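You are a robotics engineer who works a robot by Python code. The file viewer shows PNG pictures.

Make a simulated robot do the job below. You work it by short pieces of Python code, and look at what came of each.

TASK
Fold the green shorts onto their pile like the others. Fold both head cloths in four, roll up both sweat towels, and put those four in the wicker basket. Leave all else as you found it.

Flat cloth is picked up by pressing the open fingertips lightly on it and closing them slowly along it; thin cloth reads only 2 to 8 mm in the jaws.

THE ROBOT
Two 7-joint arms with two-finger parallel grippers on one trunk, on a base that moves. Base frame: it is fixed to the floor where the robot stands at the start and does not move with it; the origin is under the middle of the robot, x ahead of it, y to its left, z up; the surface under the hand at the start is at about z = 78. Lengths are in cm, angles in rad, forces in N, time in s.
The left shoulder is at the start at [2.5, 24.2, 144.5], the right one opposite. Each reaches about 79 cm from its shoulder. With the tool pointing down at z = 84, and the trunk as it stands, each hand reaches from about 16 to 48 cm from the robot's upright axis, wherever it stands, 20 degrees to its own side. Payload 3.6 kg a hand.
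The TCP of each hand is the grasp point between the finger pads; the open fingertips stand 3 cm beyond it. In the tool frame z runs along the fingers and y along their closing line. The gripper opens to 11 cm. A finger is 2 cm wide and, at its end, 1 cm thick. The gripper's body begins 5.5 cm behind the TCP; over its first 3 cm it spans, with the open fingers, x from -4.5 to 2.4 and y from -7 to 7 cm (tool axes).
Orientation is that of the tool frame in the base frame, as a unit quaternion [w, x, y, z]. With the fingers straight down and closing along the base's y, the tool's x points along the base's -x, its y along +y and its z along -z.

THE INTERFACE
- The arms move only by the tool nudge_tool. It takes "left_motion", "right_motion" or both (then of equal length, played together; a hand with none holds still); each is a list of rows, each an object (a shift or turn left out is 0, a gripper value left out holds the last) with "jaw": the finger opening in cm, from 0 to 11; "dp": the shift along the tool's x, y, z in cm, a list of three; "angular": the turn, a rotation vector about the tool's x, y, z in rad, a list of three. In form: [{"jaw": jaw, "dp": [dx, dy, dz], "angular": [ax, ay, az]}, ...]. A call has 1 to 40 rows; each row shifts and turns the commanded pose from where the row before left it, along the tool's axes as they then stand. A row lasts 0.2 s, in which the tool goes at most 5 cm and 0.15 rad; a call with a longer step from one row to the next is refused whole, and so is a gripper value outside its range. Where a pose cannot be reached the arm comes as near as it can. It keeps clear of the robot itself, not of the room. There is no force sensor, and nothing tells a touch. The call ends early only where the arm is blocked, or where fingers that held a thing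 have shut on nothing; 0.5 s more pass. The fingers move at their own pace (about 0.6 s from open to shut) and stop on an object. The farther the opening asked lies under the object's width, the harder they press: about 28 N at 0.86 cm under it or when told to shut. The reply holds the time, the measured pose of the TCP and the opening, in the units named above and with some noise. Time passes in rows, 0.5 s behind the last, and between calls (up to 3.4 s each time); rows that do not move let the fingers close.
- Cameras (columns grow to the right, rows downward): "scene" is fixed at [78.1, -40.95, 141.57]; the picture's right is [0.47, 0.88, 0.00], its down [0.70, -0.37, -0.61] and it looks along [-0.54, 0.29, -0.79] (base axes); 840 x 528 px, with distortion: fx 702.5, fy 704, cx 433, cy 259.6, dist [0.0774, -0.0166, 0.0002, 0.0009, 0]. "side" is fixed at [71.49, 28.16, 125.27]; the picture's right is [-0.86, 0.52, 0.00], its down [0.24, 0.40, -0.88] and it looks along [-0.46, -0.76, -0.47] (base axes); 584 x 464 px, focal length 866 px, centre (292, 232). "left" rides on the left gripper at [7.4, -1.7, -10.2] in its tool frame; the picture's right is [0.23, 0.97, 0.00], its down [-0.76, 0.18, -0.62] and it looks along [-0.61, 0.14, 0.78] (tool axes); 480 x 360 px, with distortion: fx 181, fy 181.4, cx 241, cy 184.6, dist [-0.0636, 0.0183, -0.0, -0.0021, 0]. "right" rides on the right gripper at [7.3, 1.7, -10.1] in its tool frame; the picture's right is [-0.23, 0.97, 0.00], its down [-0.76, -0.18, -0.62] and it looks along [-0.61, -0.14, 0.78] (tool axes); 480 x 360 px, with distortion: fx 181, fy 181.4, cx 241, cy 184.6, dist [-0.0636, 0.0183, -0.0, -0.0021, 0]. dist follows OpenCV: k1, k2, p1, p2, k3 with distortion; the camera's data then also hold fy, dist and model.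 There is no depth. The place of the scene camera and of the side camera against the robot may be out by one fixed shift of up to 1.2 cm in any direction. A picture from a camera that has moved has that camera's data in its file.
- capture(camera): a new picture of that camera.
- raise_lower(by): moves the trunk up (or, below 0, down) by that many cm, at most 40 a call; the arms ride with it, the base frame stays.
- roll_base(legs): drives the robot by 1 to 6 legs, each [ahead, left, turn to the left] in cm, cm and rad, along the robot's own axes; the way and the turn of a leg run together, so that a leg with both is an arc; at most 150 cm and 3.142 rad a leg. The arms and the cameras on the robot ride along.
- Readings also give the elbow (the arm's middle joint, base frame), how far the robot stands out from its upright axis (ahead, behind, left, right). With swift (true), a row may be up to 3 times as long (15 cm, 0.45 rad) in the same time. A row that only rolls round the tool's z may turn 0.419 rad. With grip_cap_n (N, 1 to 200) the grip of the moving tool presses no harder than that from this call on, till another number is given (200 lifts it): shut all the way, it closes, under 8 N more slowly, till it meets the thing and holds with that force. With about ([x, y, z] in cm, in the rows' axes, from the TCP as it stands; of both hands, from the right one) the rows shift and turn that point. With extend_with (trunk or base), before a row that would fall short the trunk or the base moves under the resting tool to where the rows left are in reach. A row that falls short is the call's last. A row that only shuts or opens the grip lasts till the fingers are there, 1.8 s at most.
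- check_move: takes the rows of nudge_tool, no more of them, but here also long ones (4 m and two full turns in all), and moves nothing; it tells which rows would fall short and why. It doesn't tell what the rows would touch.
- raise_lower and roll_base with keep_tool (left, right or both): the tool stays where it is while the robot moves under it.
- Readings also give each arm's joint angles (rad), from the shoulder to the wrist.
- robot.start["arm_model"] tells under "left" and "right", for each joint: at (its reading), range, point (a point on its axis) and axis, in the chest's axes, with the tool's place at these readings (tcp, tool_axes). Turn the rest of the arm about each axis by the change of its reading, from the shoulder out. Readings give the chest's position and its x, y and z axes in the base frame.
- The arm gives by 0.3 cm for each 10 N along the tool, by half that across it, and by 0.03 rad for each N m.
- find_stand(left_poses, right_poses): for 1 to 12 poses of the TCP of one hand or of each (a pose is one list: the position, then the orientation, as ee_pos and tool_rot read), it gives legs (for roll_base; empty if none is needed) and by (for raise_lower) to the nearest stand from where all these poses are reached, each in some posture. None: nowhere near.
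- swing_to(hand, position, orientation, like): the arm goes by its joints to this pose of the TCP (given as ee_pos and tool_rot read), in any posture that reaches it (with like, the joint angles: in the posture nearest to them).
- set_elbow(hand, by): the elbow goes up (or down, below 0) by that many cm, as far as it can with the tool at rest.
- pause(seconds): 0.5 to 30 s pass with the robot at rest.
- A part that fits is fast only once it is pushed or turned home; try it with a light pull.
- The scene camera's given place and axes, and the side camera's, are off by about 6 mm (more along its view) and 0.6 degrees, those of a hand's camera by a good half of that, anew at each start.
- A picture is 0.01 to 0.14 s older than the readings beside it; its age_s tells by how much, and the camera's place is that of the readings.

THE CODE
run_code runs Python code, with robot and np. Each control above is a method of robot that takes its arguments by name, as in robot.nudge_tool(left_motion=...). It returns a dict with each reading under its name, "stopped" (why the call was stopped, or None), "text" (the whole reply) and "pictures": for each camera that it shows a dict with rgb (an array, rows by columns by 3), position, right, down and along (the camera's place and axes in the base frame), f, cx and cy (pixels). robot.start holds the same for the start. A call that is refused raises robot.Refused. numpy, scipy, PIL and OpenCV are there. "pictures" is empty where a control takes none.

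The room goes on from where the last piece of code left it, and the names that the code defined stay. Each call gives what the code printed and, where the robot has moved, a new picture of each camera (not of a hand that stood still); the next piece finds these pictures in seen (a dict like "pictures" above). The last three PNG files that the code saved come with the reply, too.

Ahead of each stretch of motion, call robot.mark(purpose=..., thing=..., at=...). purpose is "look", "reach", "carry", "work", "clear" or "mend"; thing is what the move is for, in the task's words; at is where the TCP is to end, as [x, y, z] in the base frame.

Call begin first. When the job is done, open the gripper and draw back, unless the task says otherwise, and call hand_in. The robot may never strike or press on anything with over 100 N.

Request:
begin()

```text
The code runs in /workdir/runs/start0.
time: 0.0
left_ee_pos: [41.32, -0.76, 102.49]
left_tool_rot: [0.002, -0.001, 1.0, -0.003]
left_gripper_width: 11.0
left_joint angles: [0.492, -0.171, -0.646, 1.295, 0.944, -2.208, 1.464]
left_elbow: [18.6, 17.09, 118.49]
right_ee_pos: [34.91, -37.97, 96.17]
right_tool_rot: [-0.002, 0.002, 1.0, -0.002]
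right_gripper_width: 11.0
right_joint angles: [0.091, 0.105, 0.332, 1.613, 2.475, 2.131, 2.08]
right_elbow: [7.59, -28.3, 113.78]
trunk travel left (down, up): [-55.8, 20.5]
robot x, y, heading: [-0.15, 0.15, 0.005]
stands out: [46.0, 27.0, 30.0, 45.0]
chest position: [0.51, -0.02, 144.48]
chest axes: [[0.9999, 0.0, -0.0136], [0.0, 1.0, 0.0001], [0.0136, -0.0001, 0.9999]]
at 0 s; pictures: scene, right, left, side
```

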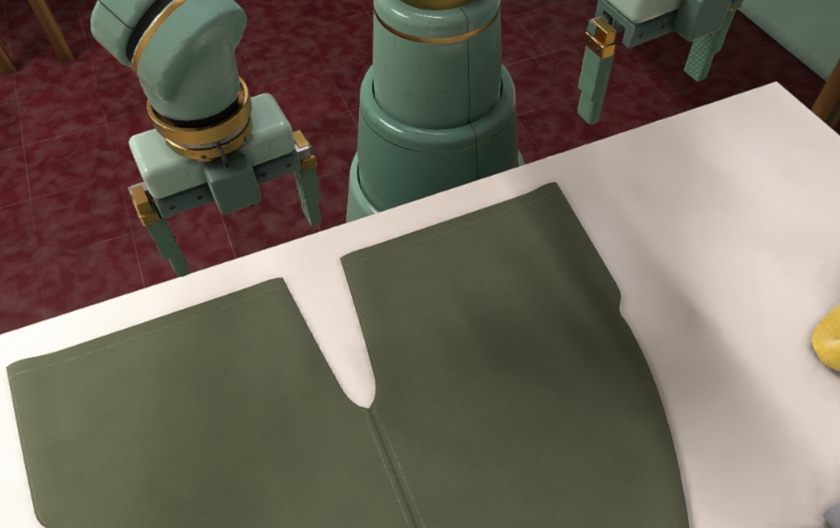

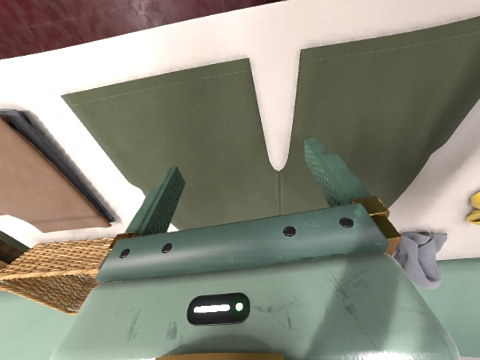

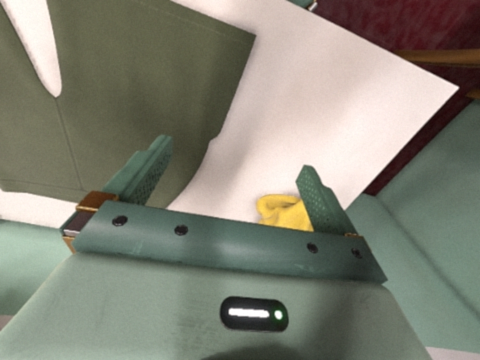

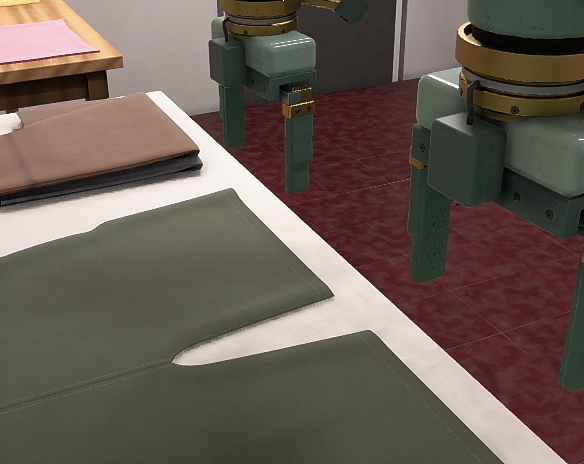

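```python
import json, cv2
from PIL import Image
s=robot.start
print(s.keys())
for k,v in s.items():
    if k not in('pictures',): print(k, v)
for c,p in s['pictures'].items():
    print(c,{k:(v if k!='rgb' else v.shape) for k,v in p.items()})
    Image.fromarray(p['rgb']).resize((p['rgb'].shape[1]*3,p['rgb'].shape[0]*3),Image.LANCZOS).save(f'start_{c}.png')
print(dir(robot))
```

```text
dict_keys(['stopped', 'text', 'time', 'left_ee_pos', 'left_tool_rot', 'left_gripper_width', 'left_joint angles', 'left_elbow', 'right_ee_pos', 'right_tool_rot', 'right_gripper_width', 'right_joint angles', 'right_elbow', 'trunk travel left (down, up)', 'robot x, y, heading', 'stands out', 'chest position', 'chest axes', 'pictures', 'arm_model'])
stopped None
text time: 0.0
left_ee_pos: [41.32, -0.76, 102.49]
left_tool_rot: [0.002, -0.001, 1.0, -0.003]
left_gripper_width: 11.0
left_joint angles: [0.492, -0.171, -0.646, 1.295, 0.944, -2.208, 1.464]
left_elbow: [18.6, 17.09, 118.49]
right_ee_pos: [34.91, -37.97, 96.17]
right_tool_rot: [-0.002, 0.002, 1.0, -0.002]
right_gripper_width: 11.0
right_joint angles: [0.091, 0.105, 0.332, 1.613, 2.475, 2.131, 2.08]
right_elbow: [7.59, -28.3, 113.78]
trunk travel left (down, up): [-55.8, 20.5]
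robot x, y, heading: [-0.15, 0.15, 0.005]
stands out: [46.0, 27.0, 30.0, 45.0]
chest position: [0.51, -0.02, 144.48]
chest axes: [[0.9999, 0.0, -0.0136], [0.0, 1.0, 0.0001], [0.0136, -0.0001, 0.9999]]
time 0.0
left_ee_pos [41.32, -0.76, 102.49]
left_tool_rot [0.002, -0.001, 1.0, -0.003]
left_gripper_width 11.0
left_joint angles [0.492, -0.171, -0.646, 1.295, 0.944, -2.208, 1.464]
left_elbow [18.6, 17.09, 118.49]
right_ee_pos [34.91, -37.97, 96.17]
right_tool_rot [-0.002, 0.002, 1.0, -0.002]
right_gripper_width 11.0
right_joint angles [0.091, 0.105, 0.332, 1.613, 2.475, 2.131, 2.08]
right_elbow [7.59, -28.3, 113.78]
trunk travel left (down, up) [-55.8, 20.5]
robot x, y, heading [-0.15, 0.15, 0.005]
stands out [46.0, 27.0, 30.0, 45.0]
chest position [0.51, -0.02, 144.48]
chest axes [[0.9999, 0.0, -0.0136], [0.0, 1.0, 0.0001], [0.0136, -0.0001, 0.9999]]
arm_model {'left': {'at': [0.49131, -0.17052, -0.6456, 1.29469, 0.94457, -2.20749, 1.46433], 'range': [[-1.15192, 2.96706], [-0.40143, 2.56563], [-2.56563, 2.56563], [0.03491, 2.51327], [-2.86234, 2.86234], [-2.86234, 2.86234], [-3.00197, 3.00197]], 'point': [[1.95, 17.39, 0.02], [1.95, 24.19, 0.02], [6.31, 22.6, -8.11], [18.38, 17.17, -25.72], [26.15, 11.48, -26.57], [41.0, -0.6, -22.41], [41.09, -0.64, -27.91]], 'axis': [[0.0, -1.0, 0.0001], [0.8816, 0.0001, 0.4721], [-0.4652, 0.1698, 0.8687], [-0.5944, -0.7872, -0.1644], [-0.758, 0.6167, -0.2125], [-0.8693, -0.0899, 0.486], [-0.017, 0.0063, 0.9998]], 'slides': [False, False, False, False, False, False, False], 'tcp': [41.32, -0.72, -41.41], 'tool_axes': [[-0.9999, -0.0012, -0.017], [-0.0011, 1.0, -0.0064], [0.017, -0.0063, -0.9998]]}, 'right': {'at': [0.09041, 0.10385, 0.33109, 1.61234, 2.47558, 2.13175, 2.08026], 'range': [[-1.15192, 2.96706], [-0.40143, 2.56563], [-2.56563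, 2.56563], [0.03491, 2.51327], [-2.86234, 2.86234], [-2.86234, 2.86234], [-3.00197, 3.00197]], 'point': [[1.95, -17.35, 0.03], [1.95, -24.15, 0.03], [2.8, -25.12, -9.24], [7.51, -28.33, -30.53], [16.49, -31.61, -31.92], [34.79, -37.85, -28.78], [34.85, -37.87, -34.28]], 'axis': [[0.0, -1.0, 0.0001], [-0.9959, 0.0, -0.0907], [0.0902, -0.1038, -0.9905], [-0.3326, -0.9406, 0.0683], [0.9342, -0.3187, 0.1603], [0.7628, 0.4184, -0.4931], [0.0112, -0.0035, -0.9999]], 'slides': [False, False, False, False, False, False, False], 'tcp': [35.0, -37.92, -47.78], 'tool_axes': [[-0.9999, 0.0029, -0.0112], [0.003, 1.0, -0.0034], [0.0112, -0.0035, -0.9999]]}}
scene {'position': array([ 78.1 , -40.95, 141.57]), 'right': array([0.4701, 0.8826, 0.    ]), 'down': array([ 0.7004, -0.3731, -0.6085]), 'along': array([-0.5371,  0.2861, -0.7935]), 'f': 702.5, 'cx': 433.0, 'cy': 259.6, 'fy': 704.0, 'dist': array([ 0.0774, -0.0166,  0.0002,  0.0009,  0.    ]), 'model': 'radial', 'age_s': 0.03, 'rgb': (528, 840, 3)}
right {'position': array([ 27.66, -36.15, 106.28]), 'right': array([ 0.2314,  0.9729, -0.0049]), 'down': array([ 0.7637, -0.1785,  0.6204]), 'along': array([ 0.6027, -0.1474, -0.7842]), 'f': 181.0, 'cx': 241.0, 'cy': 184.6, 'fy': 181.4, 'dist': array([-0.0636,  0.0183, -0.    , -0.0021,  0.    ]), 'model': 'radial', 'age_s': 0.032, 'rgb': (360, 480, 3)}
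left {'position': array([ 33.92,  -2.42, 112.57]), 'right': array([-0.227 ,  0.9738, -0.0066]), 'down': array([0.7609, 0.1816, 0.623 ]), 'along': array([ 0.6079,  0.1363, -0.7822]), 'f': 181.0, 'cx': 241.0, 'cy': 184.6, 'fy': 181.4, 'dist': array([-0.0636,  0.0183, -0.    , -0.0021,  0.    ]), 'model': 'radial', 'age_s': 0.025, 'rgb': (360, 480, 3)}
side {'position': array([ 71.49,  28.16, 125.27]), 'right': array([-0.8567,  0.5158,  0.    ]), 'down': array([ 0.243 ,  0.4036, -0.8821]), 'along': array([-0.455 , -0.7557, -0.4711]), 'f': 865.8, 'cx': 292.0, 'cy': 232.0, 'age_s': 0.022, 'rgb': (464, 584, 3)}
['Refused', '__class__', '__delattr__', '__dict__', '__dir__', '__doc__', '__eq__', '__firstlineno__', '__format__', '__ge__', '__getattr__', '__getattribute__', '__getstate__', '__gt__', '__hash__', '__init__', '__init_subclass__', '__le__', '__lt__', '__module__', '__ne__', '__new__', '__reduce__', '__reduce_ex__', '__repr__', '__setattr__', '__sizeof__', '__static_attributes__', '__str__', '__subclasshook__', '__weakref__', '_answer', '_n', 'start']
at 0 s; pictures: start_right.png, start_left.png, start_side.png
```

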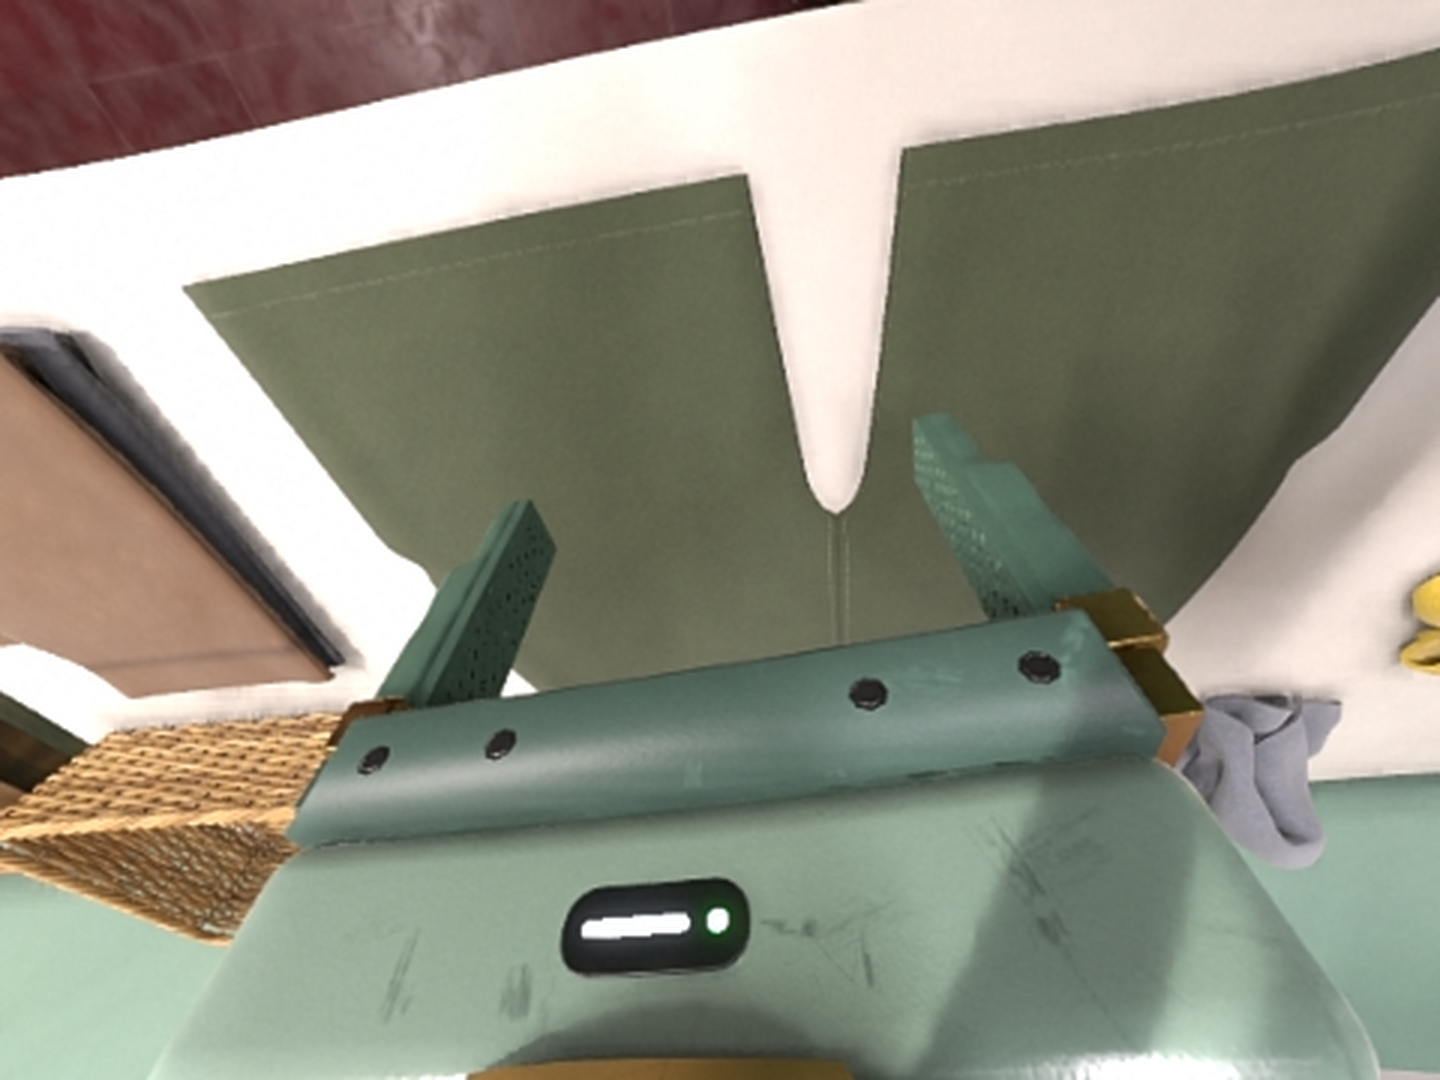

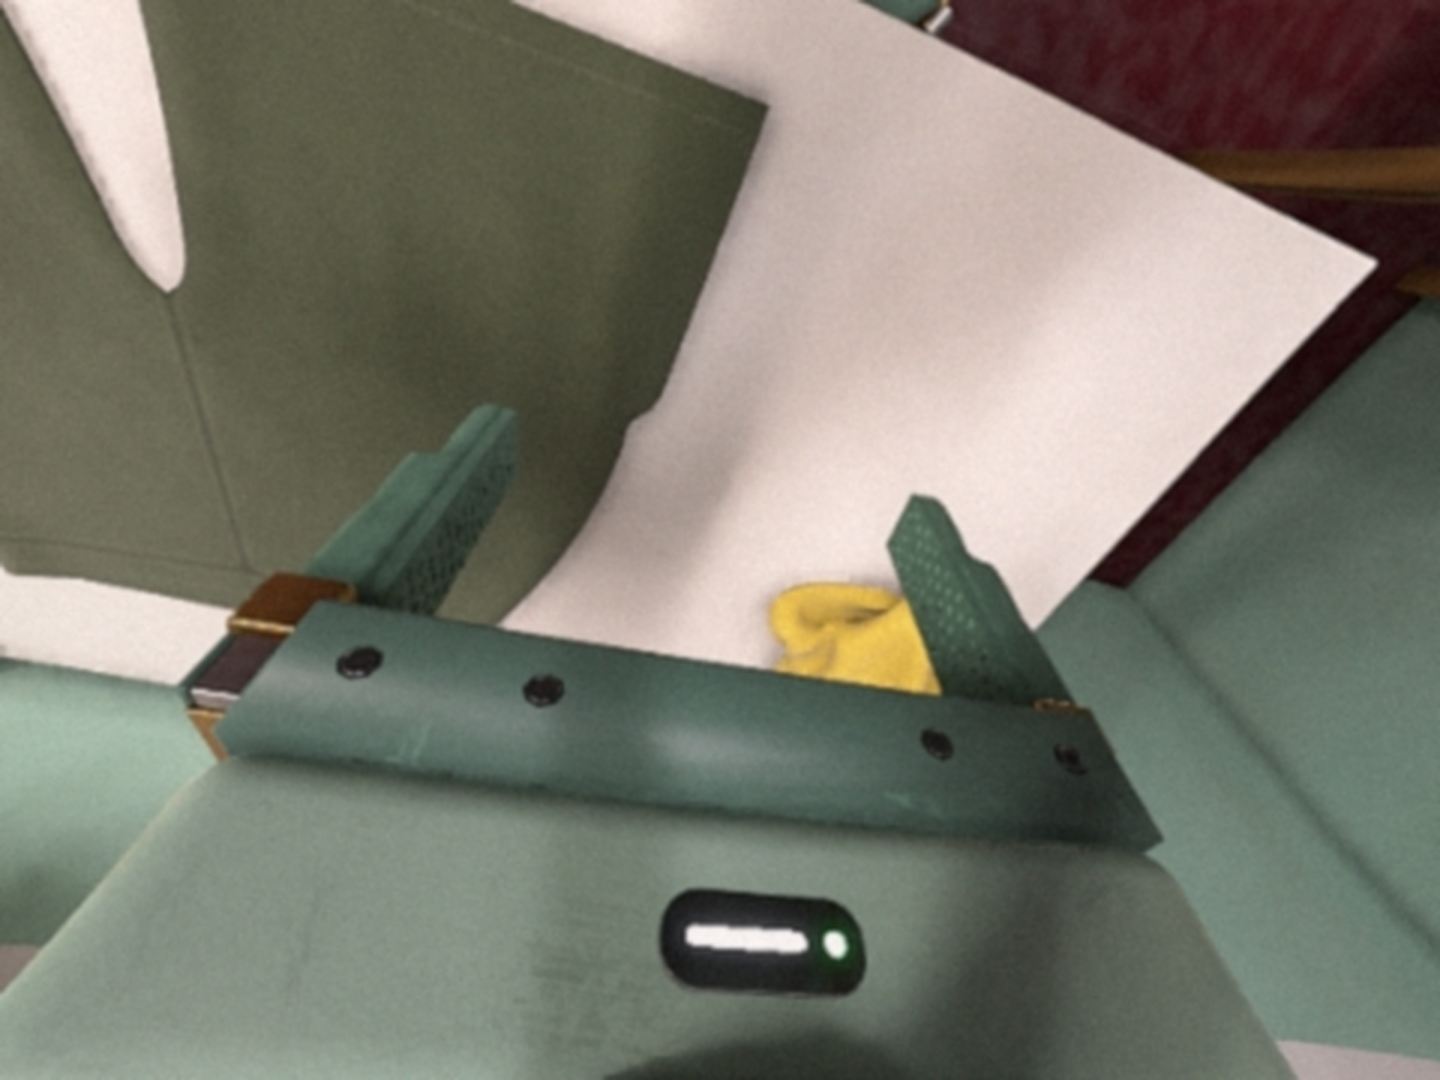

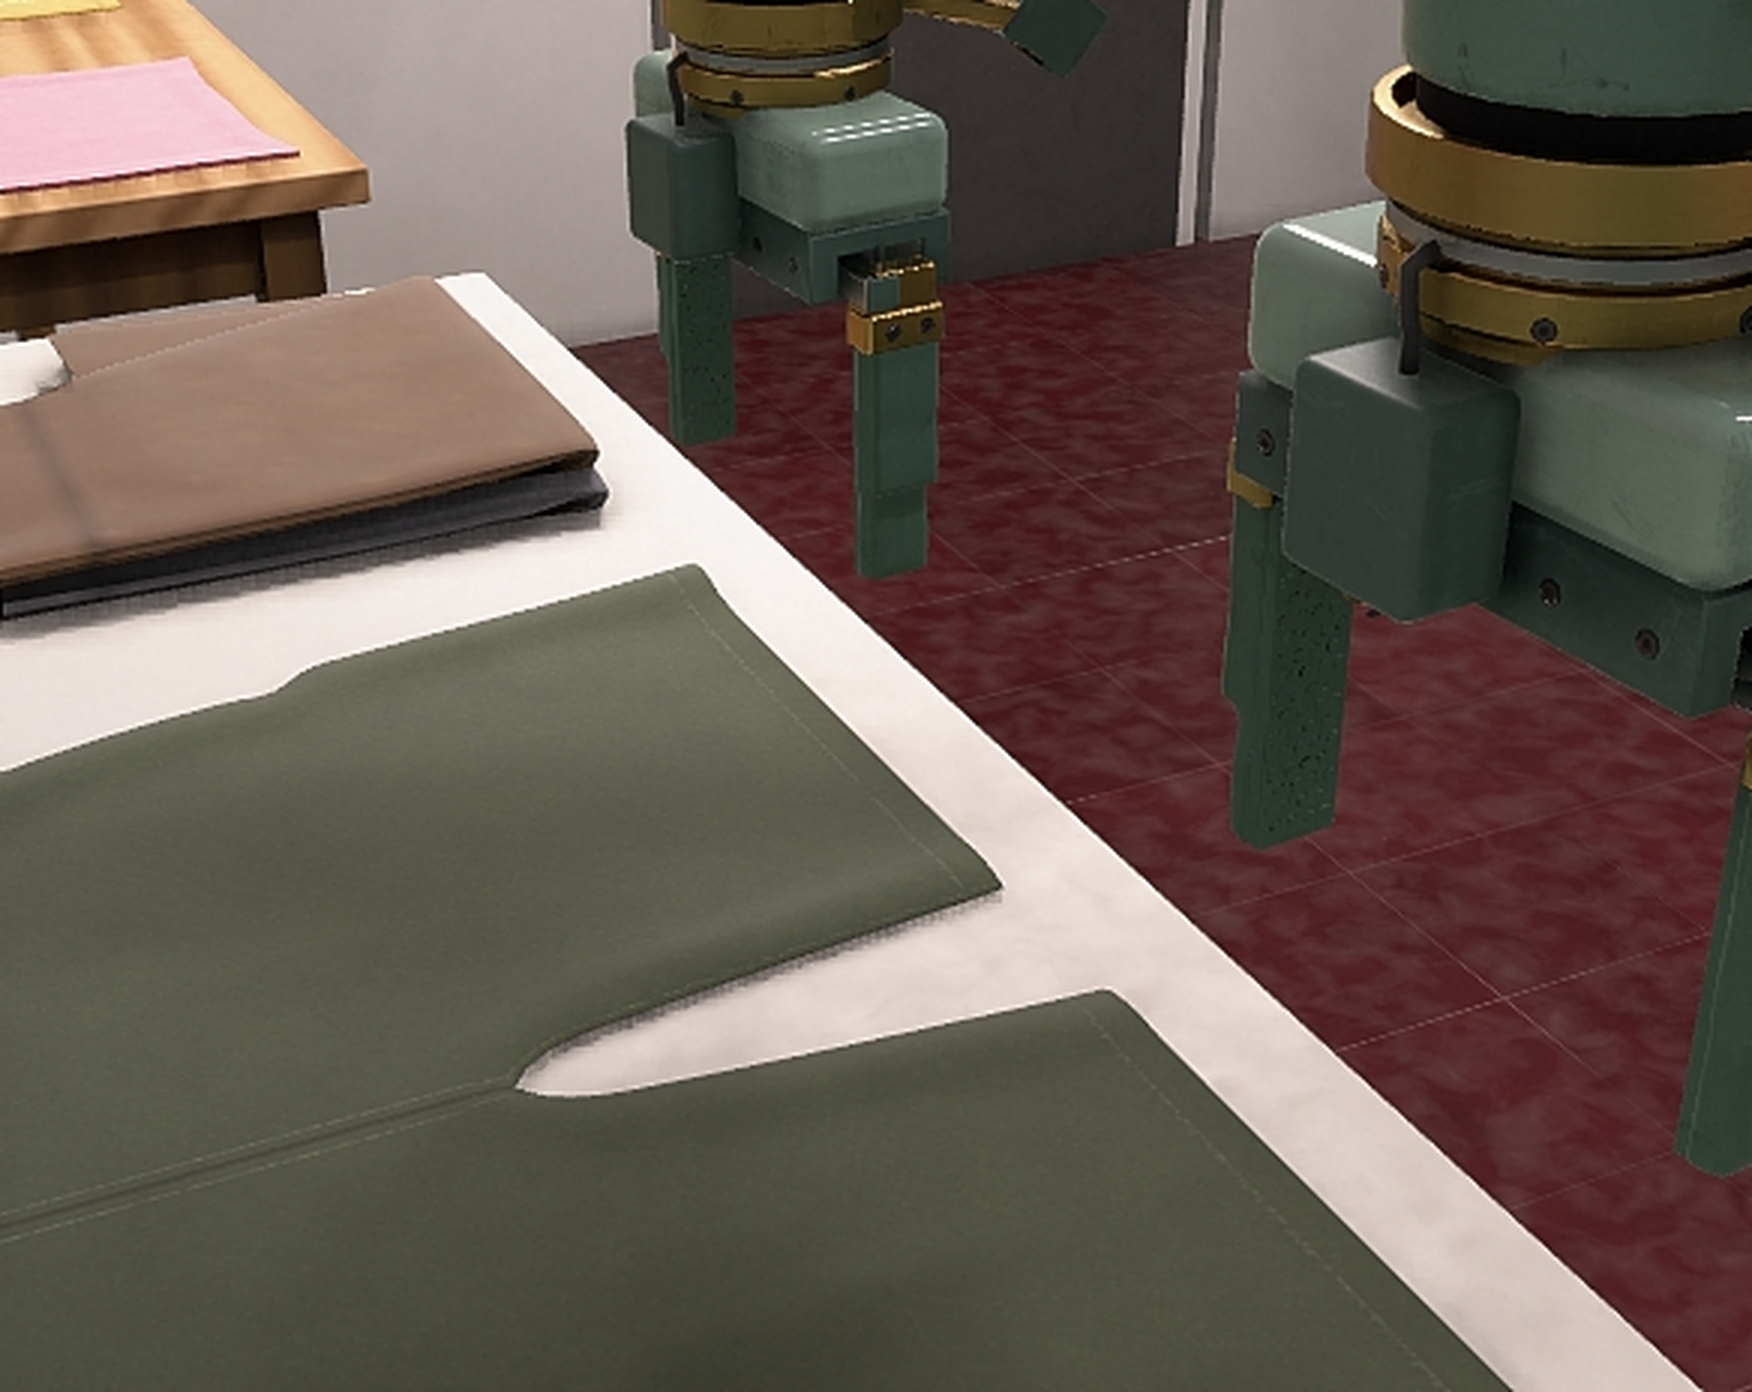

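```python
from scipy.spatial.transform import Rotation as Rot, Slerp
from PIL import ImageDraw
def proj(p,P):
    P=np.asarray(P,float); d=P-p['position']
    z=d@p['along']; x=(d@p['right'])/z; y=(d@p['down'])/z
    k=p.get('dist'); 
    r2=x*x+y*y
    if k is not None:
        k1,k2,p1,p2,k3=k
        rad=1+k1*r2+k2*r2**2+k3*r2**3
        xd=x*rad+2*p1*x*y+p2*(r2+2*x*x); yd=y*rad+p1*(r2+2*y*y)+2*p2*x*y
    else: xd,yd=x,y
    u=p['cx']+p['f']*xd; v=p['cy']+p.get('fy',p['f'])*yd
    bad=(z<=0)|(r2>(4.5 if p['f']<300 else 1.2))
    u=np.where(bad,-1e4,u); v=np.where(bad,-1e4,v)
    return np.stack([u,v],-1)
def ray(p,u,v):
    K=np.array([[p['f'],0,p['cx']],[0,p.get('fy',p['f']),p['cy']],[0,0,1]])
    k=p.get('dist'); k=np.zeros(5) if k is None else np.array(k)
    q=cv2.undistortPointsIter(np.array([[[u,v]]],float),K,k,None,None,(cv2.TERM_CRITERIA_COUNT|cv2.TERM_CRITERIA_EPS,100,1e-9))[0,0]
    d=p['along']+q[0]*p['right']+q[1]*p['down']
    return d/np.linalg.norm(d)
def hit(p,u,v,z=78):
    d=ray(p,u,v); t=(z-p['position'][2])/d[2]
    return p['position']+t*d
def tri(obs):
    A=np.zeros((3,3)); b=np.zeros(3)
    for p,u,v in obs:
        d=ray(p,u,v); M=np.eye(3)-np.outer(d,d); A+=M; b+=M@p['position']
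    X=np.linalg.solve(A,b)
    return X,[np.linalg.norm(np.cross(X-p['position'],ray(p,u,v))) for p,u,v in obs]
def ortho(p,xr,yr,z=78,s=8,grid=10,name=None,marks=()):
    # picture: up = +x, left = +y
    H=int((xr[1]-xr[0])*s); W=int((yr[1]-yr[0])*s)
    X=xr[1]-(np.arange(H)+.5)/s; Y=yr[1]-(np.arange(W)+.5)/s
    P=np.stack(np.broadcast_arrays(X[:,None],Y[None,:],np.float64(z)),-1)
    uv=proj(p,P).astype(np.float32)
    im=cv2.remap(p['rgb'],uv[...,0],uv[...,1],cv2.INTER_CUBIC)
    im=Image.fromarray(im)
    if grid:
        d=ImageDraw.Draw(im,'RGBA')
        for x in np.arange(np.ceil(xr[0]/grid)*grid,xr[1],grid):
            r=(xr[1]-x)*s; d.line([(0,r),(W,r)],fill=(0,200,255,90)); d.text((2,r),f'x{x:.0f}',fill=(255,0,0,255))
        for y in np.arange(np.ceil(yr[0]/grid)*grid,yr[1],grid):
            c=(yr[1]-y)*s; d.line([(c,0),(c,H)],fill=(0,200,255,90)); d.text((c+2,2),f'y{y:.0f}',fill=(255,0,0,255))
        for m in marks:
            r=(xr[1]-m[0])*s; c=(yr[1]-m[1])*s; d.ellipse([c-3,r-3,c+3,r+3],outline=(255,0,0,255))
    if name: im.save(name)
    return im
def big(p,name,k=3,box=None):
    im=Image.fromarray(p['rgb'])
    if box: im=im.crop(box)
    im.resize((int(im.width*k),int(im.height*k)),Image.BICUBIC).save(name)
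P0=s['pictures']
ortho(P0['scene'],(10,100),(-100,50),name='o1.png')
ortho(P0['right'],(10,120),(-130,50),s=7,name='o2.png')
ortho(P0['side'],(10,100),(-190,10),s=6,name='o3.png')
print(tri([(P0['scene'],370,408),(P0['side'],172,362),(P0['right'],279,171),(P0['left'],56.5,97)]))
print(tri([(P0['scene'],282,278),(P0['side'],333.5,295.5),(P0['right'],249,58)]))
print(tri([(P0['scene'],341,258),(P0['side'],370,330),(P0['right'],301,49.5)]))
print(tri([(P0['scene'],7,366),(P0['side'],232,188),(P0['right'],61,95.5)]))
print(tri([(P0['scene'],555,182),(P0['left'],256,35)]))
print(tri([(P0['scene'],778,82),(P0['left'],459,87.5)]))
```

```text
(array([ 48.1085777 , -32.91224099,  78.00717465]), [np.float64(0.872737104301281), np.float64(0.7239601821236579), np.float64(0.8324476496145311), np.float64(0.8286063381177756)])
(array([ 28.99000836, -34.69624213,  77.42837797]), [np.float64(0.6579045223112466), np.float64(0.299621042230154), np.float64(0.8630118260325418)])
(array([ 29.46146307, -27.73158095,  77.27436567]), [np.float64(0.6846053884010026), np.float64(0.39222079919036734), np.float64(0.9420660076818231)])
(array([ 26.69999182, -62.1093555 ,  78.38045758]), [np.float64(0.43223633274037365), np.float64(0.6135029278204658), np.float64(0.8521142825060009)])
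(array([32.58969359, -0.48479227, 79.84193518]), [np.float64(0.39029339988908474), np.float64(0.3902933998890817)])
(array([30.40971914, 37.47789935, 77.85528637]), [np.float64(0.6480561049560007), np.float64(0.6480561049560142)])
at 0 s; pictures: o1.png, o2.png, o3.png
```

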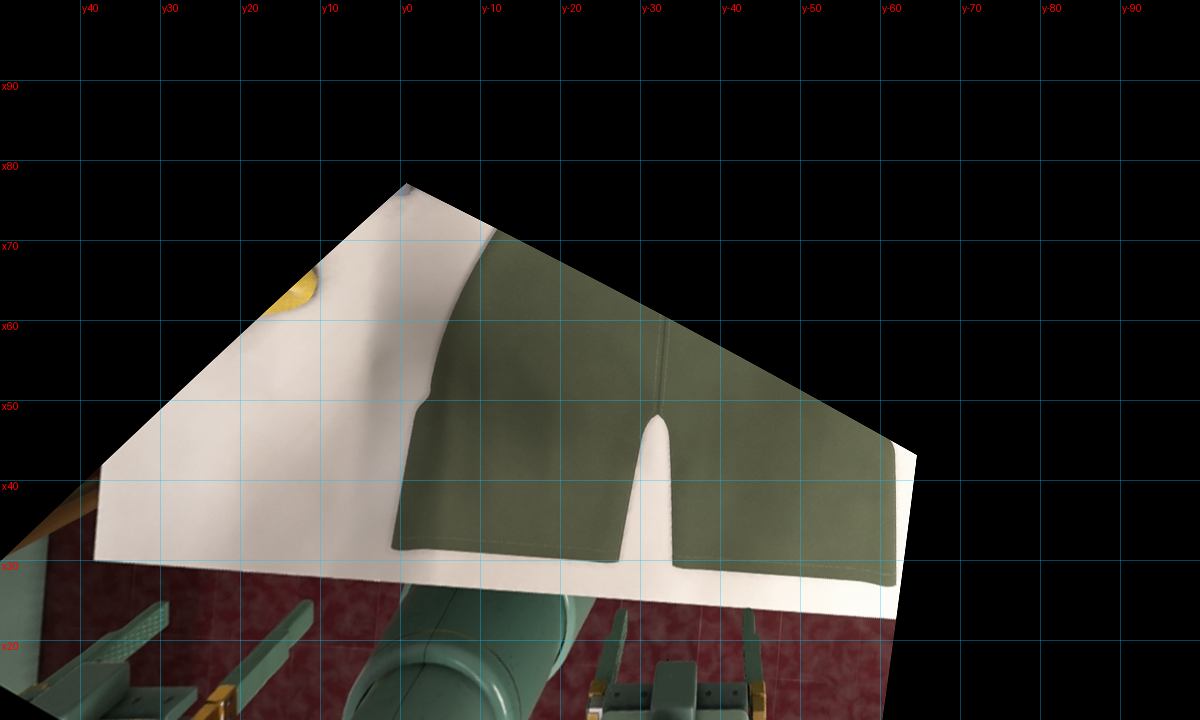

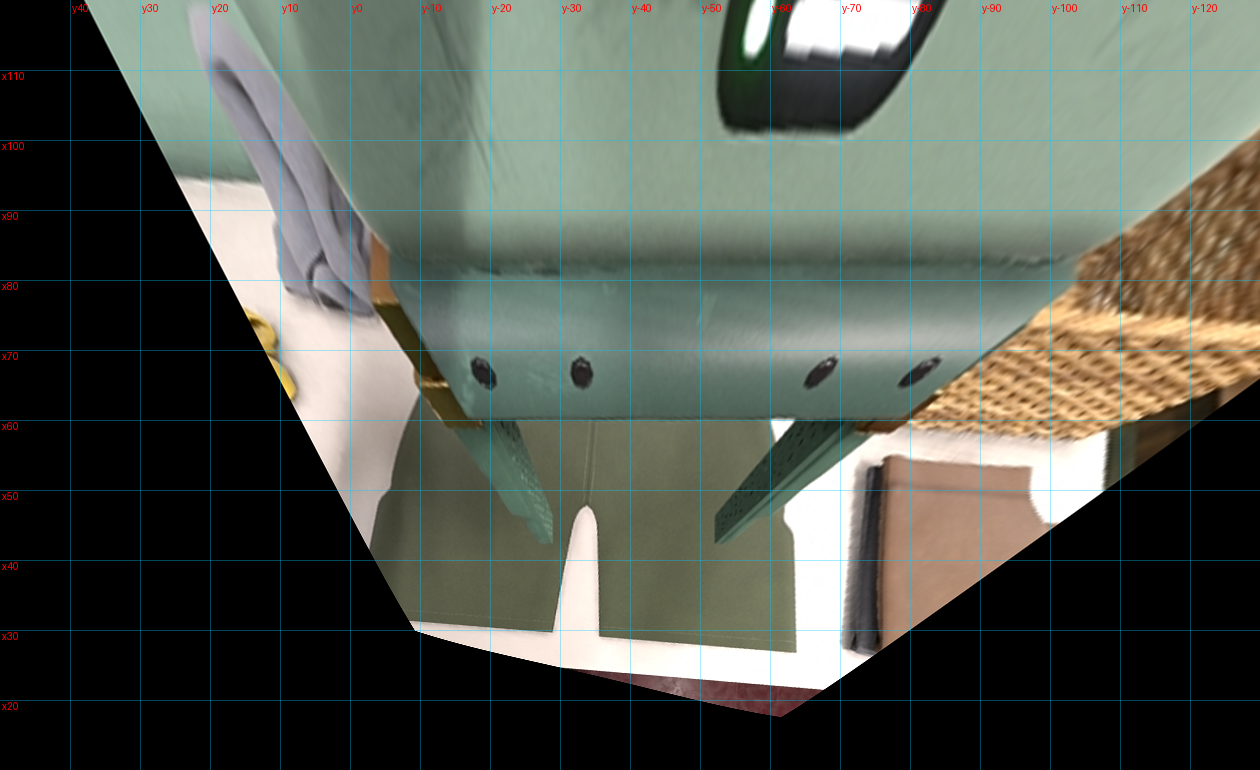

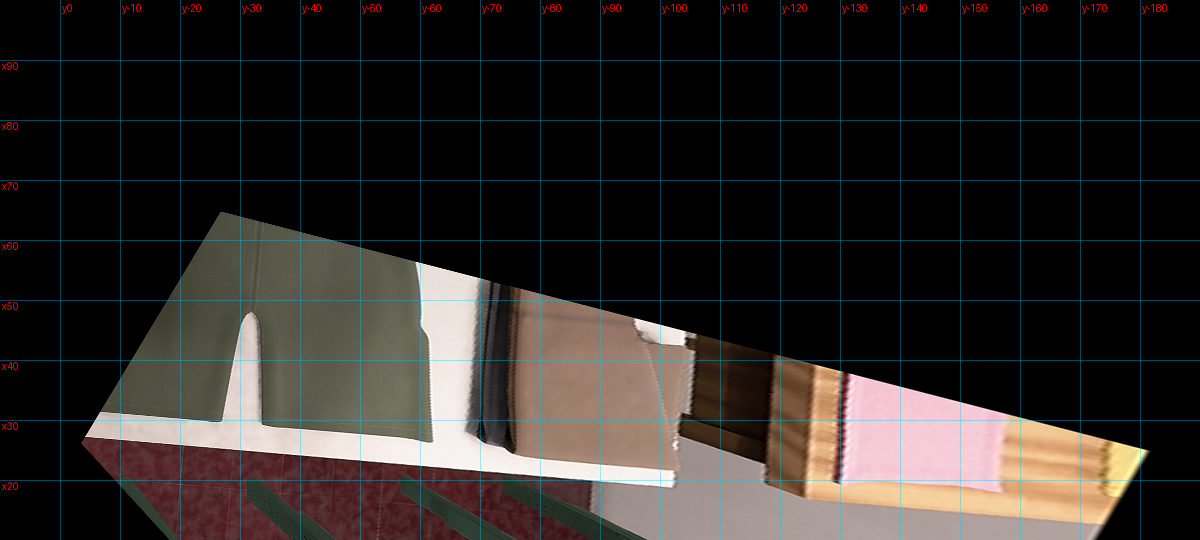

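```python
ortho(P0['left'],(10,110),(-90,50),name='o1.png')
ortho(P0['side'],(15,65),(-115,-60),z=82,s=16,grid=5,name='o2.png')
ortho(P0['right'],(15,65),(-115,-60),z=82,s=16,grid=5,name='o3.png')
print(tri([(P0['side'],597/3,452/3),(P0['right'],0,345/3)]))
Q=[0,0,1,0]
for L,R in [([[75,-14,81]+Q],[[33,-3,81]+Q]), ([[33,-3,81]+Q],[[75,-14,81]+Q]), ([[75,-14,81]+Q,[72,-54,81]+Q],[[33,-3,81]+Q,[29,-60,81]+Q]),([[33,-3,81]+Q,[29,-60,81]+Q],[[75,-14,81]+Q,[72,-54,81]+Q])]:
    try:
        r=robot.find_stand(left_poses=L,right_poses=R); print(r)
    except Exception as e: print(e)
for x in (55,65,70,75,80,85,90):
    r=robot.find_stand(left_poses=[[x,20,81]+Q]); print(x,r['text'] if r else r)
```

```text
(array([ 26.72708543, -71.25089919,  80.40044731]), [np.float64(0.6069216616830471), np.float64(0.6069216616830587)])
{'stopped': None, 'text': 'legs: [[0.0, 22.5, 0.0], [0.0, 0.0, -1.047]]\nby: -50.0', 'legs': [[0.0, 22.5, 0.0], [0.0, 0.0, -1.047]], 'by': -50.0, 'pictures': {}}
{'stopped': None, 'text': 'legs: [[7.5, -22.5, 0.0], [0.0, 0.0, 1.047]]\nby: -30.0', 'legs': [[7.5, -22.5, 0.0], [0.0, 0.0, 1.047]], 'by': -30.0, 'pictures': {}}
{'stopped': None, 'text': 'legs: None\nby: None', 'legs': None, 'by': None, 'pictures': {}}
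{'stopped': None, 'text': 'legs: None\nby: None', 'legs': None, 'by': None, 'pictures': {}}
55 legs: []
by: -30.0
65 legs: []
by: -50.0
70 legs: [[15.0, 0.0, 0.0]]
by: -30.0
75 legs: [[15.0, 0.0, 0.0], [0.0, 0.0, -0.262]]
by: -30.0
80 legs: [[15.0, 0.0, 0.0], [0.0, 0.0, -0.524]]
by: -30.0
85 legs: [[15.0, 7.5, 0.0], [0.0, 0.0, -1.047]]
by: -30.0
90 legs: [[15.0, 7.5, 0.0], [0.0, 0.0, -1.047]]
by: -30.0
at 0 s; pictures: scene, side, o1.png, o2.png, o3.png
```

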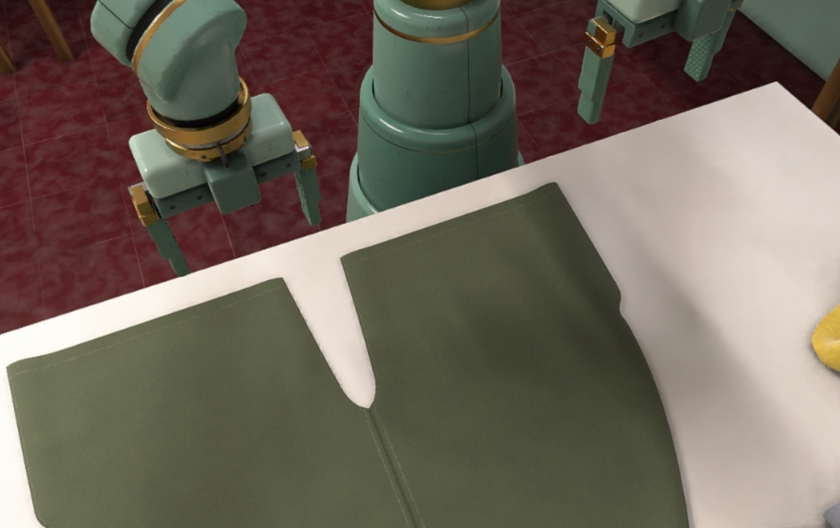

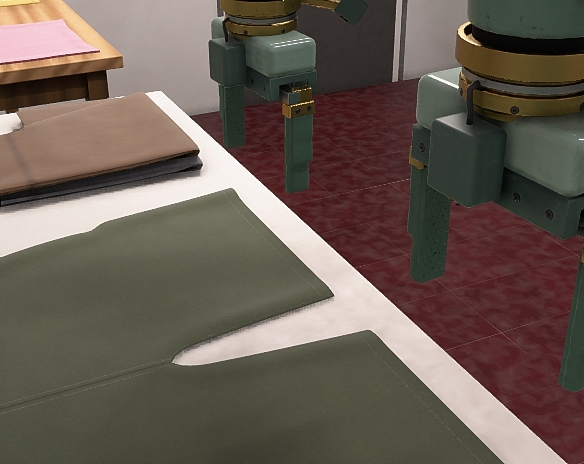

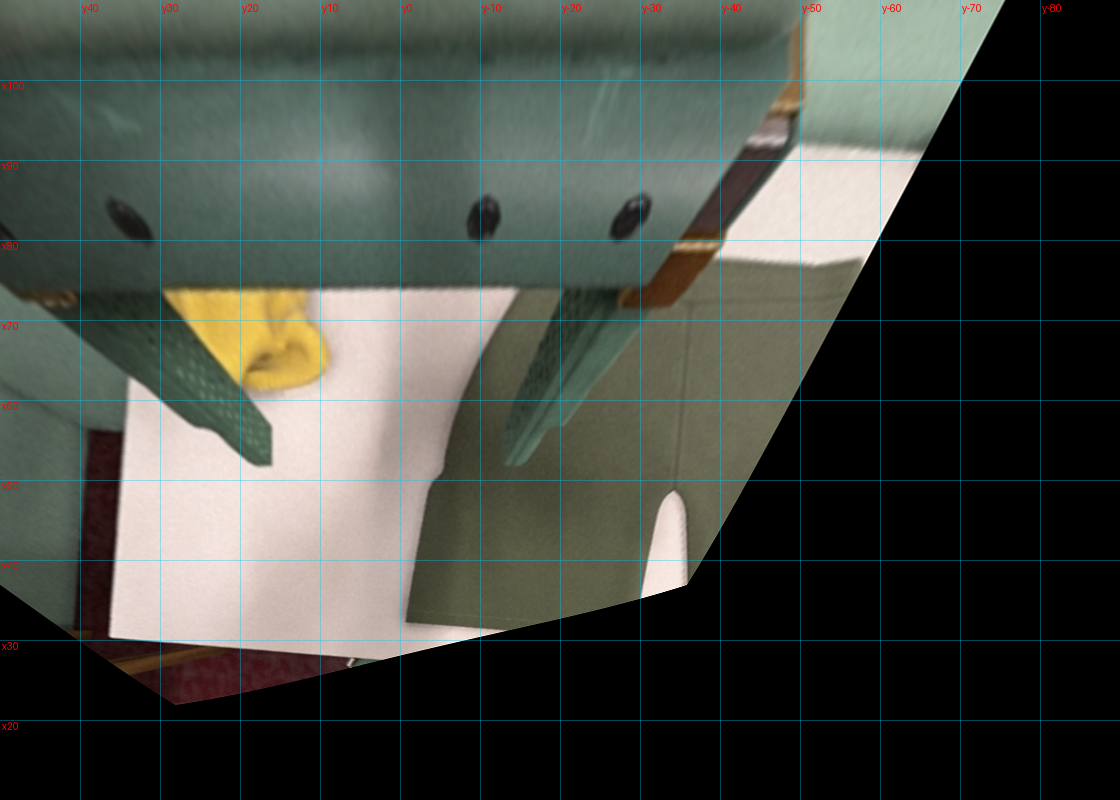

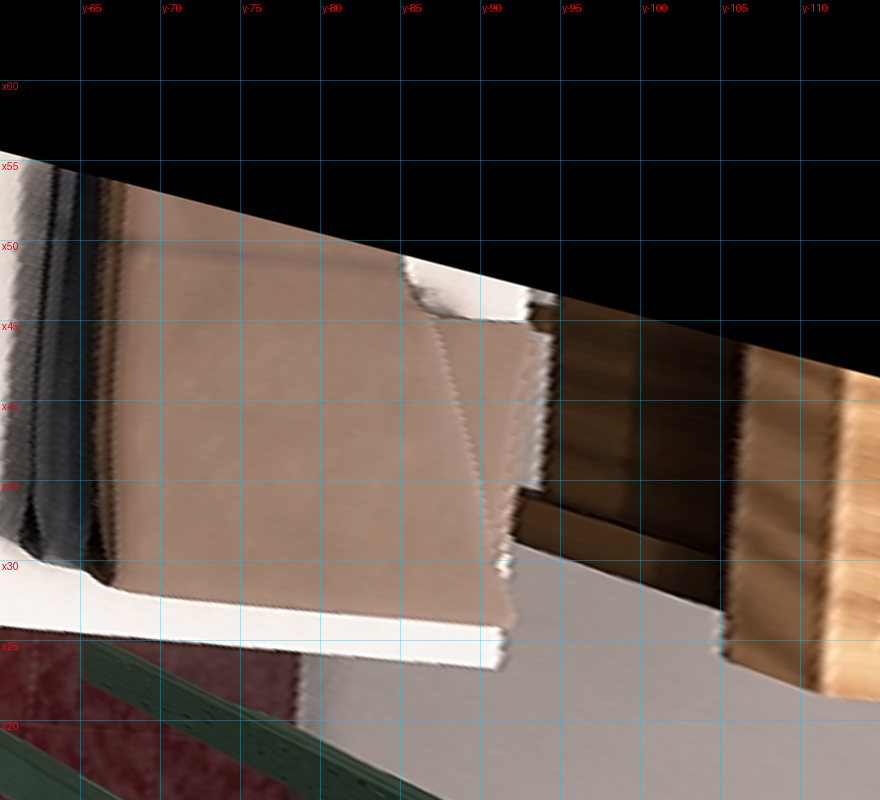

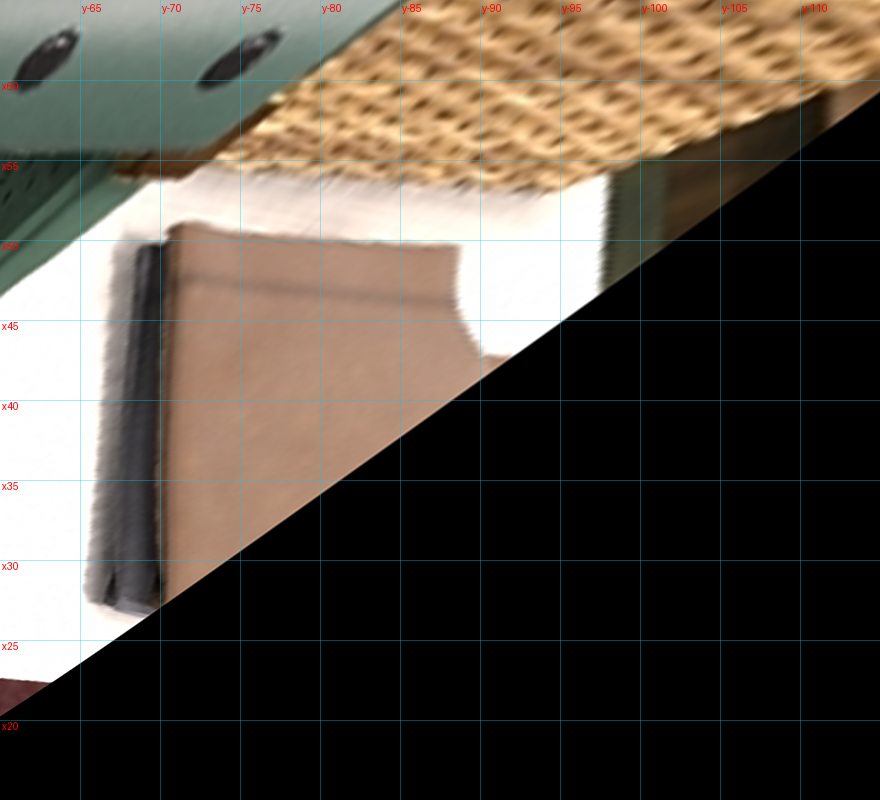

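```python
from scipy.interpolate import PchipInterpolator, CubicSpline
def q2R(q): return Rot.from_quat([q[1],q[2],q[3],q[0]])
def R2q(R):
    x,y,z,w=R.as_quat(); return [float(w),float(x),float(y),float(z)]
DOWN=q2R([0,0,1,0])
def ori(yaw=0,tilt=0,roll=0):
    # yaw: heading of the hand's front (deg); tilt>0: fingers point forward; roll>0: fingers point to the hand's left
    return Rot.from_euler('z',yaw,degrees=True)*Rot.from_euler('x',roll,degrees=True)*Rot.from_euler('y',-tilt,degrees=True)*DOWN
ST={'last':s}
CMD={}
def meas(h,r=None):
    r=r or ST['last']; return np.array(r[h+'_ee_pos'],float),q2R(r[h+'_tool_rot'])
def sync(hs=('left','right')):
    for h in hs: CMD[h]=meas(h)
sync()
JAW={'left':11.,'right':11.}
def upd(r,quiet=False):
    if 'left_ee_pos' in r: ST['last']=r
    if not quiet: show(r)
    return r
def show(r=None):
    r=r or ST['last']
    print('t',r['time'],'stopped',r['stopped'],'base',r['robot x, y, heading'],'chest',r['chest position'],'trunk',r['trunk travel left (down, up)'],'out',r['stands out'])
    for h in('left','right'):
        p,R=meas(h,r); e=(R*CMD[h][1].inv()).magnitude()
        print(' ',h,p,'err',np.round(p-CMD[h][0],2),round(e,3),'jaw',r[h+'_gripper_width'],'q',r[h+'_joint angles'],'el',r[h+'_elbow'])
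def sample(h,wps,n,ease=True,u=None,start=None):
    # wps: list of (pos,R,jaw); returns n poses along a smooth curve from the commanded pose
    p0,R0=start or CMD[h]
    Ps=np.array([p0]+[np.array(w[0],float) for w in wps]); Rs=Rot.concatenate([R0]+[w[1] for w in wps])
    Js=[JAW[h]]
    for w in wps: Js.append(w[2] if len(w)>2 and w[2] is not None else Js[-1])
    if u is None:
        d=[max(np.linalg.norm(Ps[i+1]-Ps[i]),(Rs[i].inv()*Rs[i+1]).magnitude()*30,1e-3) for i in range(len(wps))]
        u=np.r_[0,np.cumsum(d)]; u=u/u[-1]
    t=np.arange(1,n+1)/n
    if ease:
        a=min(.25,2.5/n); vm=1/(1-a)
        t=np.where(t<a,vm*t*t/(2*a),np.where(t>1-a,1-vm*(1-t)**2/(2*a),vm*(t-a/2)))
    t=np.clip(t,0,1)
    P=PchipInterpolator(u,Ps)(t); R=Slerp(u,Rs)(t); J=np.interp(t,u,Js)
    return [(P[i],R[i],float(J[i])) for i in range(n)]
def torows(h,poses,start=None):
    p,R=start or CMD[h]; rows=[]
    for P,Rn,j in poses:
        rows.append({'jaw':round(float(np.clip(j,0,11)),2),'dp':[float(x) for x in R.inv().apply(P-p)],'angular':[float(x) for x in (R.inv()*Rn).as_rotvec()]})
        p,R=P,Rn
    return rows
def plan(left=None,right=None,v=4.0,w=0.13,n=None,u=None,ease=True):
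    W={h:x for h,x in(('left',left),('right',right)) if x}
    for k in ([n] if n else range(1,121)):
        ps={h:sample(h,x,k,ease,u) for h,x in W.items()}
        rs={h:torows(h,ps[h]) for h in W}
        if n or all(np.linalg.norm(r['dp'])<=v and np.linalg.norm(r['angular'])<=w for h in W for r in rs[h]): break
    return ps
def check(ps):
    n=len(next(iter(ps.values())))
    if n>40:
        idx=np.unique(np.round(np.linspace(0,n-1,40)).astype(int)); ps={h:[x[i] for i in idx] for h,x in ps.items()}
    r=robot.check_move(**{h+'_motion':torows(h,x) for h,x in ps.items()}); print(r['text']); return r
def run(ps,quiet=False,**kw):
    n=len(next(iter(ps.values())))
    for i in range(0,n,40):
        part={h:x[i:i+40] for h,x in ps.items()}
        r=robot.nudge_tool(**{h+'_motion':torows(h,x) for h,x in part.items()},**kw)
        for h,x in part.items(): CMD[h]=(np.array(x[-1][0]),x[-1][1]); JAW[h]=x[-1][2]
        upd(r,True)
        if r['stopped']:
            print('STOPPED',r['text']); show(r); sync(list(part)); return r
    if not quiet: show(r)
    return r
def mark(p,t,at): robot.mark(purpose=p,thing=t,at=[round(float(x),1) for x in at])
def cam(c): return robot.capture(camera=c)['pictures'][c]
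ps=plan(right=[([33,-69,105],ori(-55,15))])
print(len(ps['right'])); check(ps)
```

```text
11
every row is in reach
at 0 s; pictures: scene, side
```

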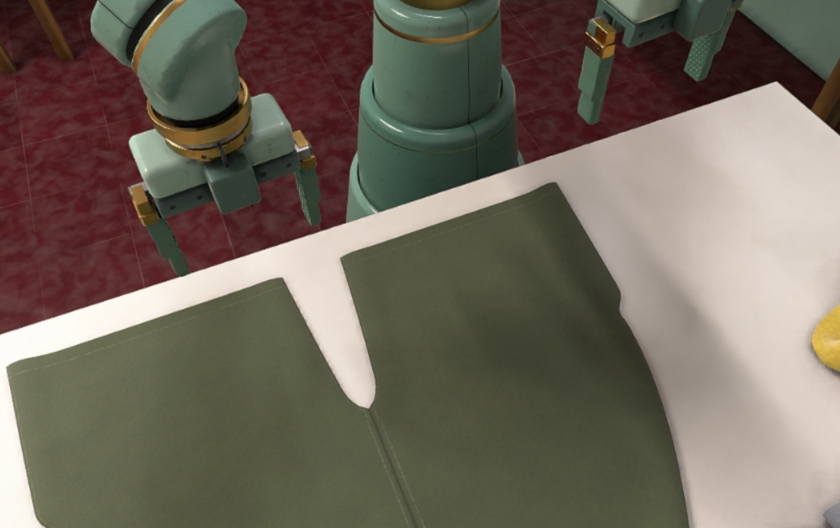

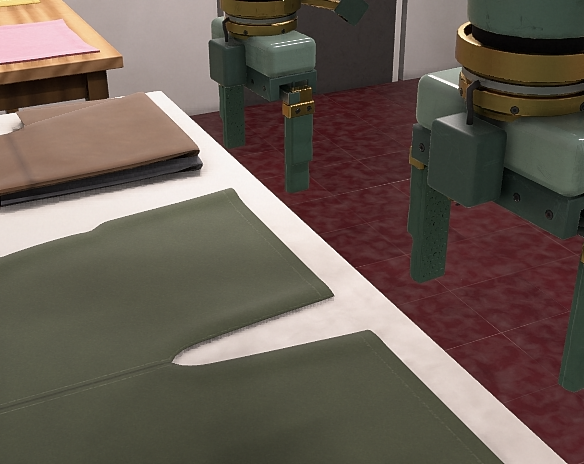

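```python
mark('look','pile of shorts',[34,-74,110])
ps=plan(right=[([34,-74,110],ori(-60,25))])
r=robot.check_move(right_motion=torows('right',ps['right'])); print(r['text'])
if 'every row' in r['text']:
    run(ps)
    A=cam('right'); big(A,'a.png',3)
    ortho(A,(10,90),(-130,-50),z=81,s=12,grid=5,name='o1.png')
```

```text
every row is in reach
t 3.2 stopped None base [-0.15, 0.15, 0.005] chest [0.5, -0.02, 144.53] trunk [-55.8, 20.5] out [46.0, 27.0, 30.0, 79.0]
  left [ 41.29  -0.76 102.51] err [-0.03  0.    0.02] 0.0 jaw 11.0 q [0.49, -0.169, -0.646, 1.295, 0.944, -2.206, 1.464] el [18.49, 17.19, 118.5]
  right [ 33.93 -73.95 109.98] err [-0.07  0.05 -0.02] 0.004 jaw 11.0 q [0.581, 0.483, 1.056, 1.141, 2.416, 1.651, 2.524] el [17.91, -40.89, 122.99]
at 3 s; pictures: scene, right, side, a.png, o1.png
```

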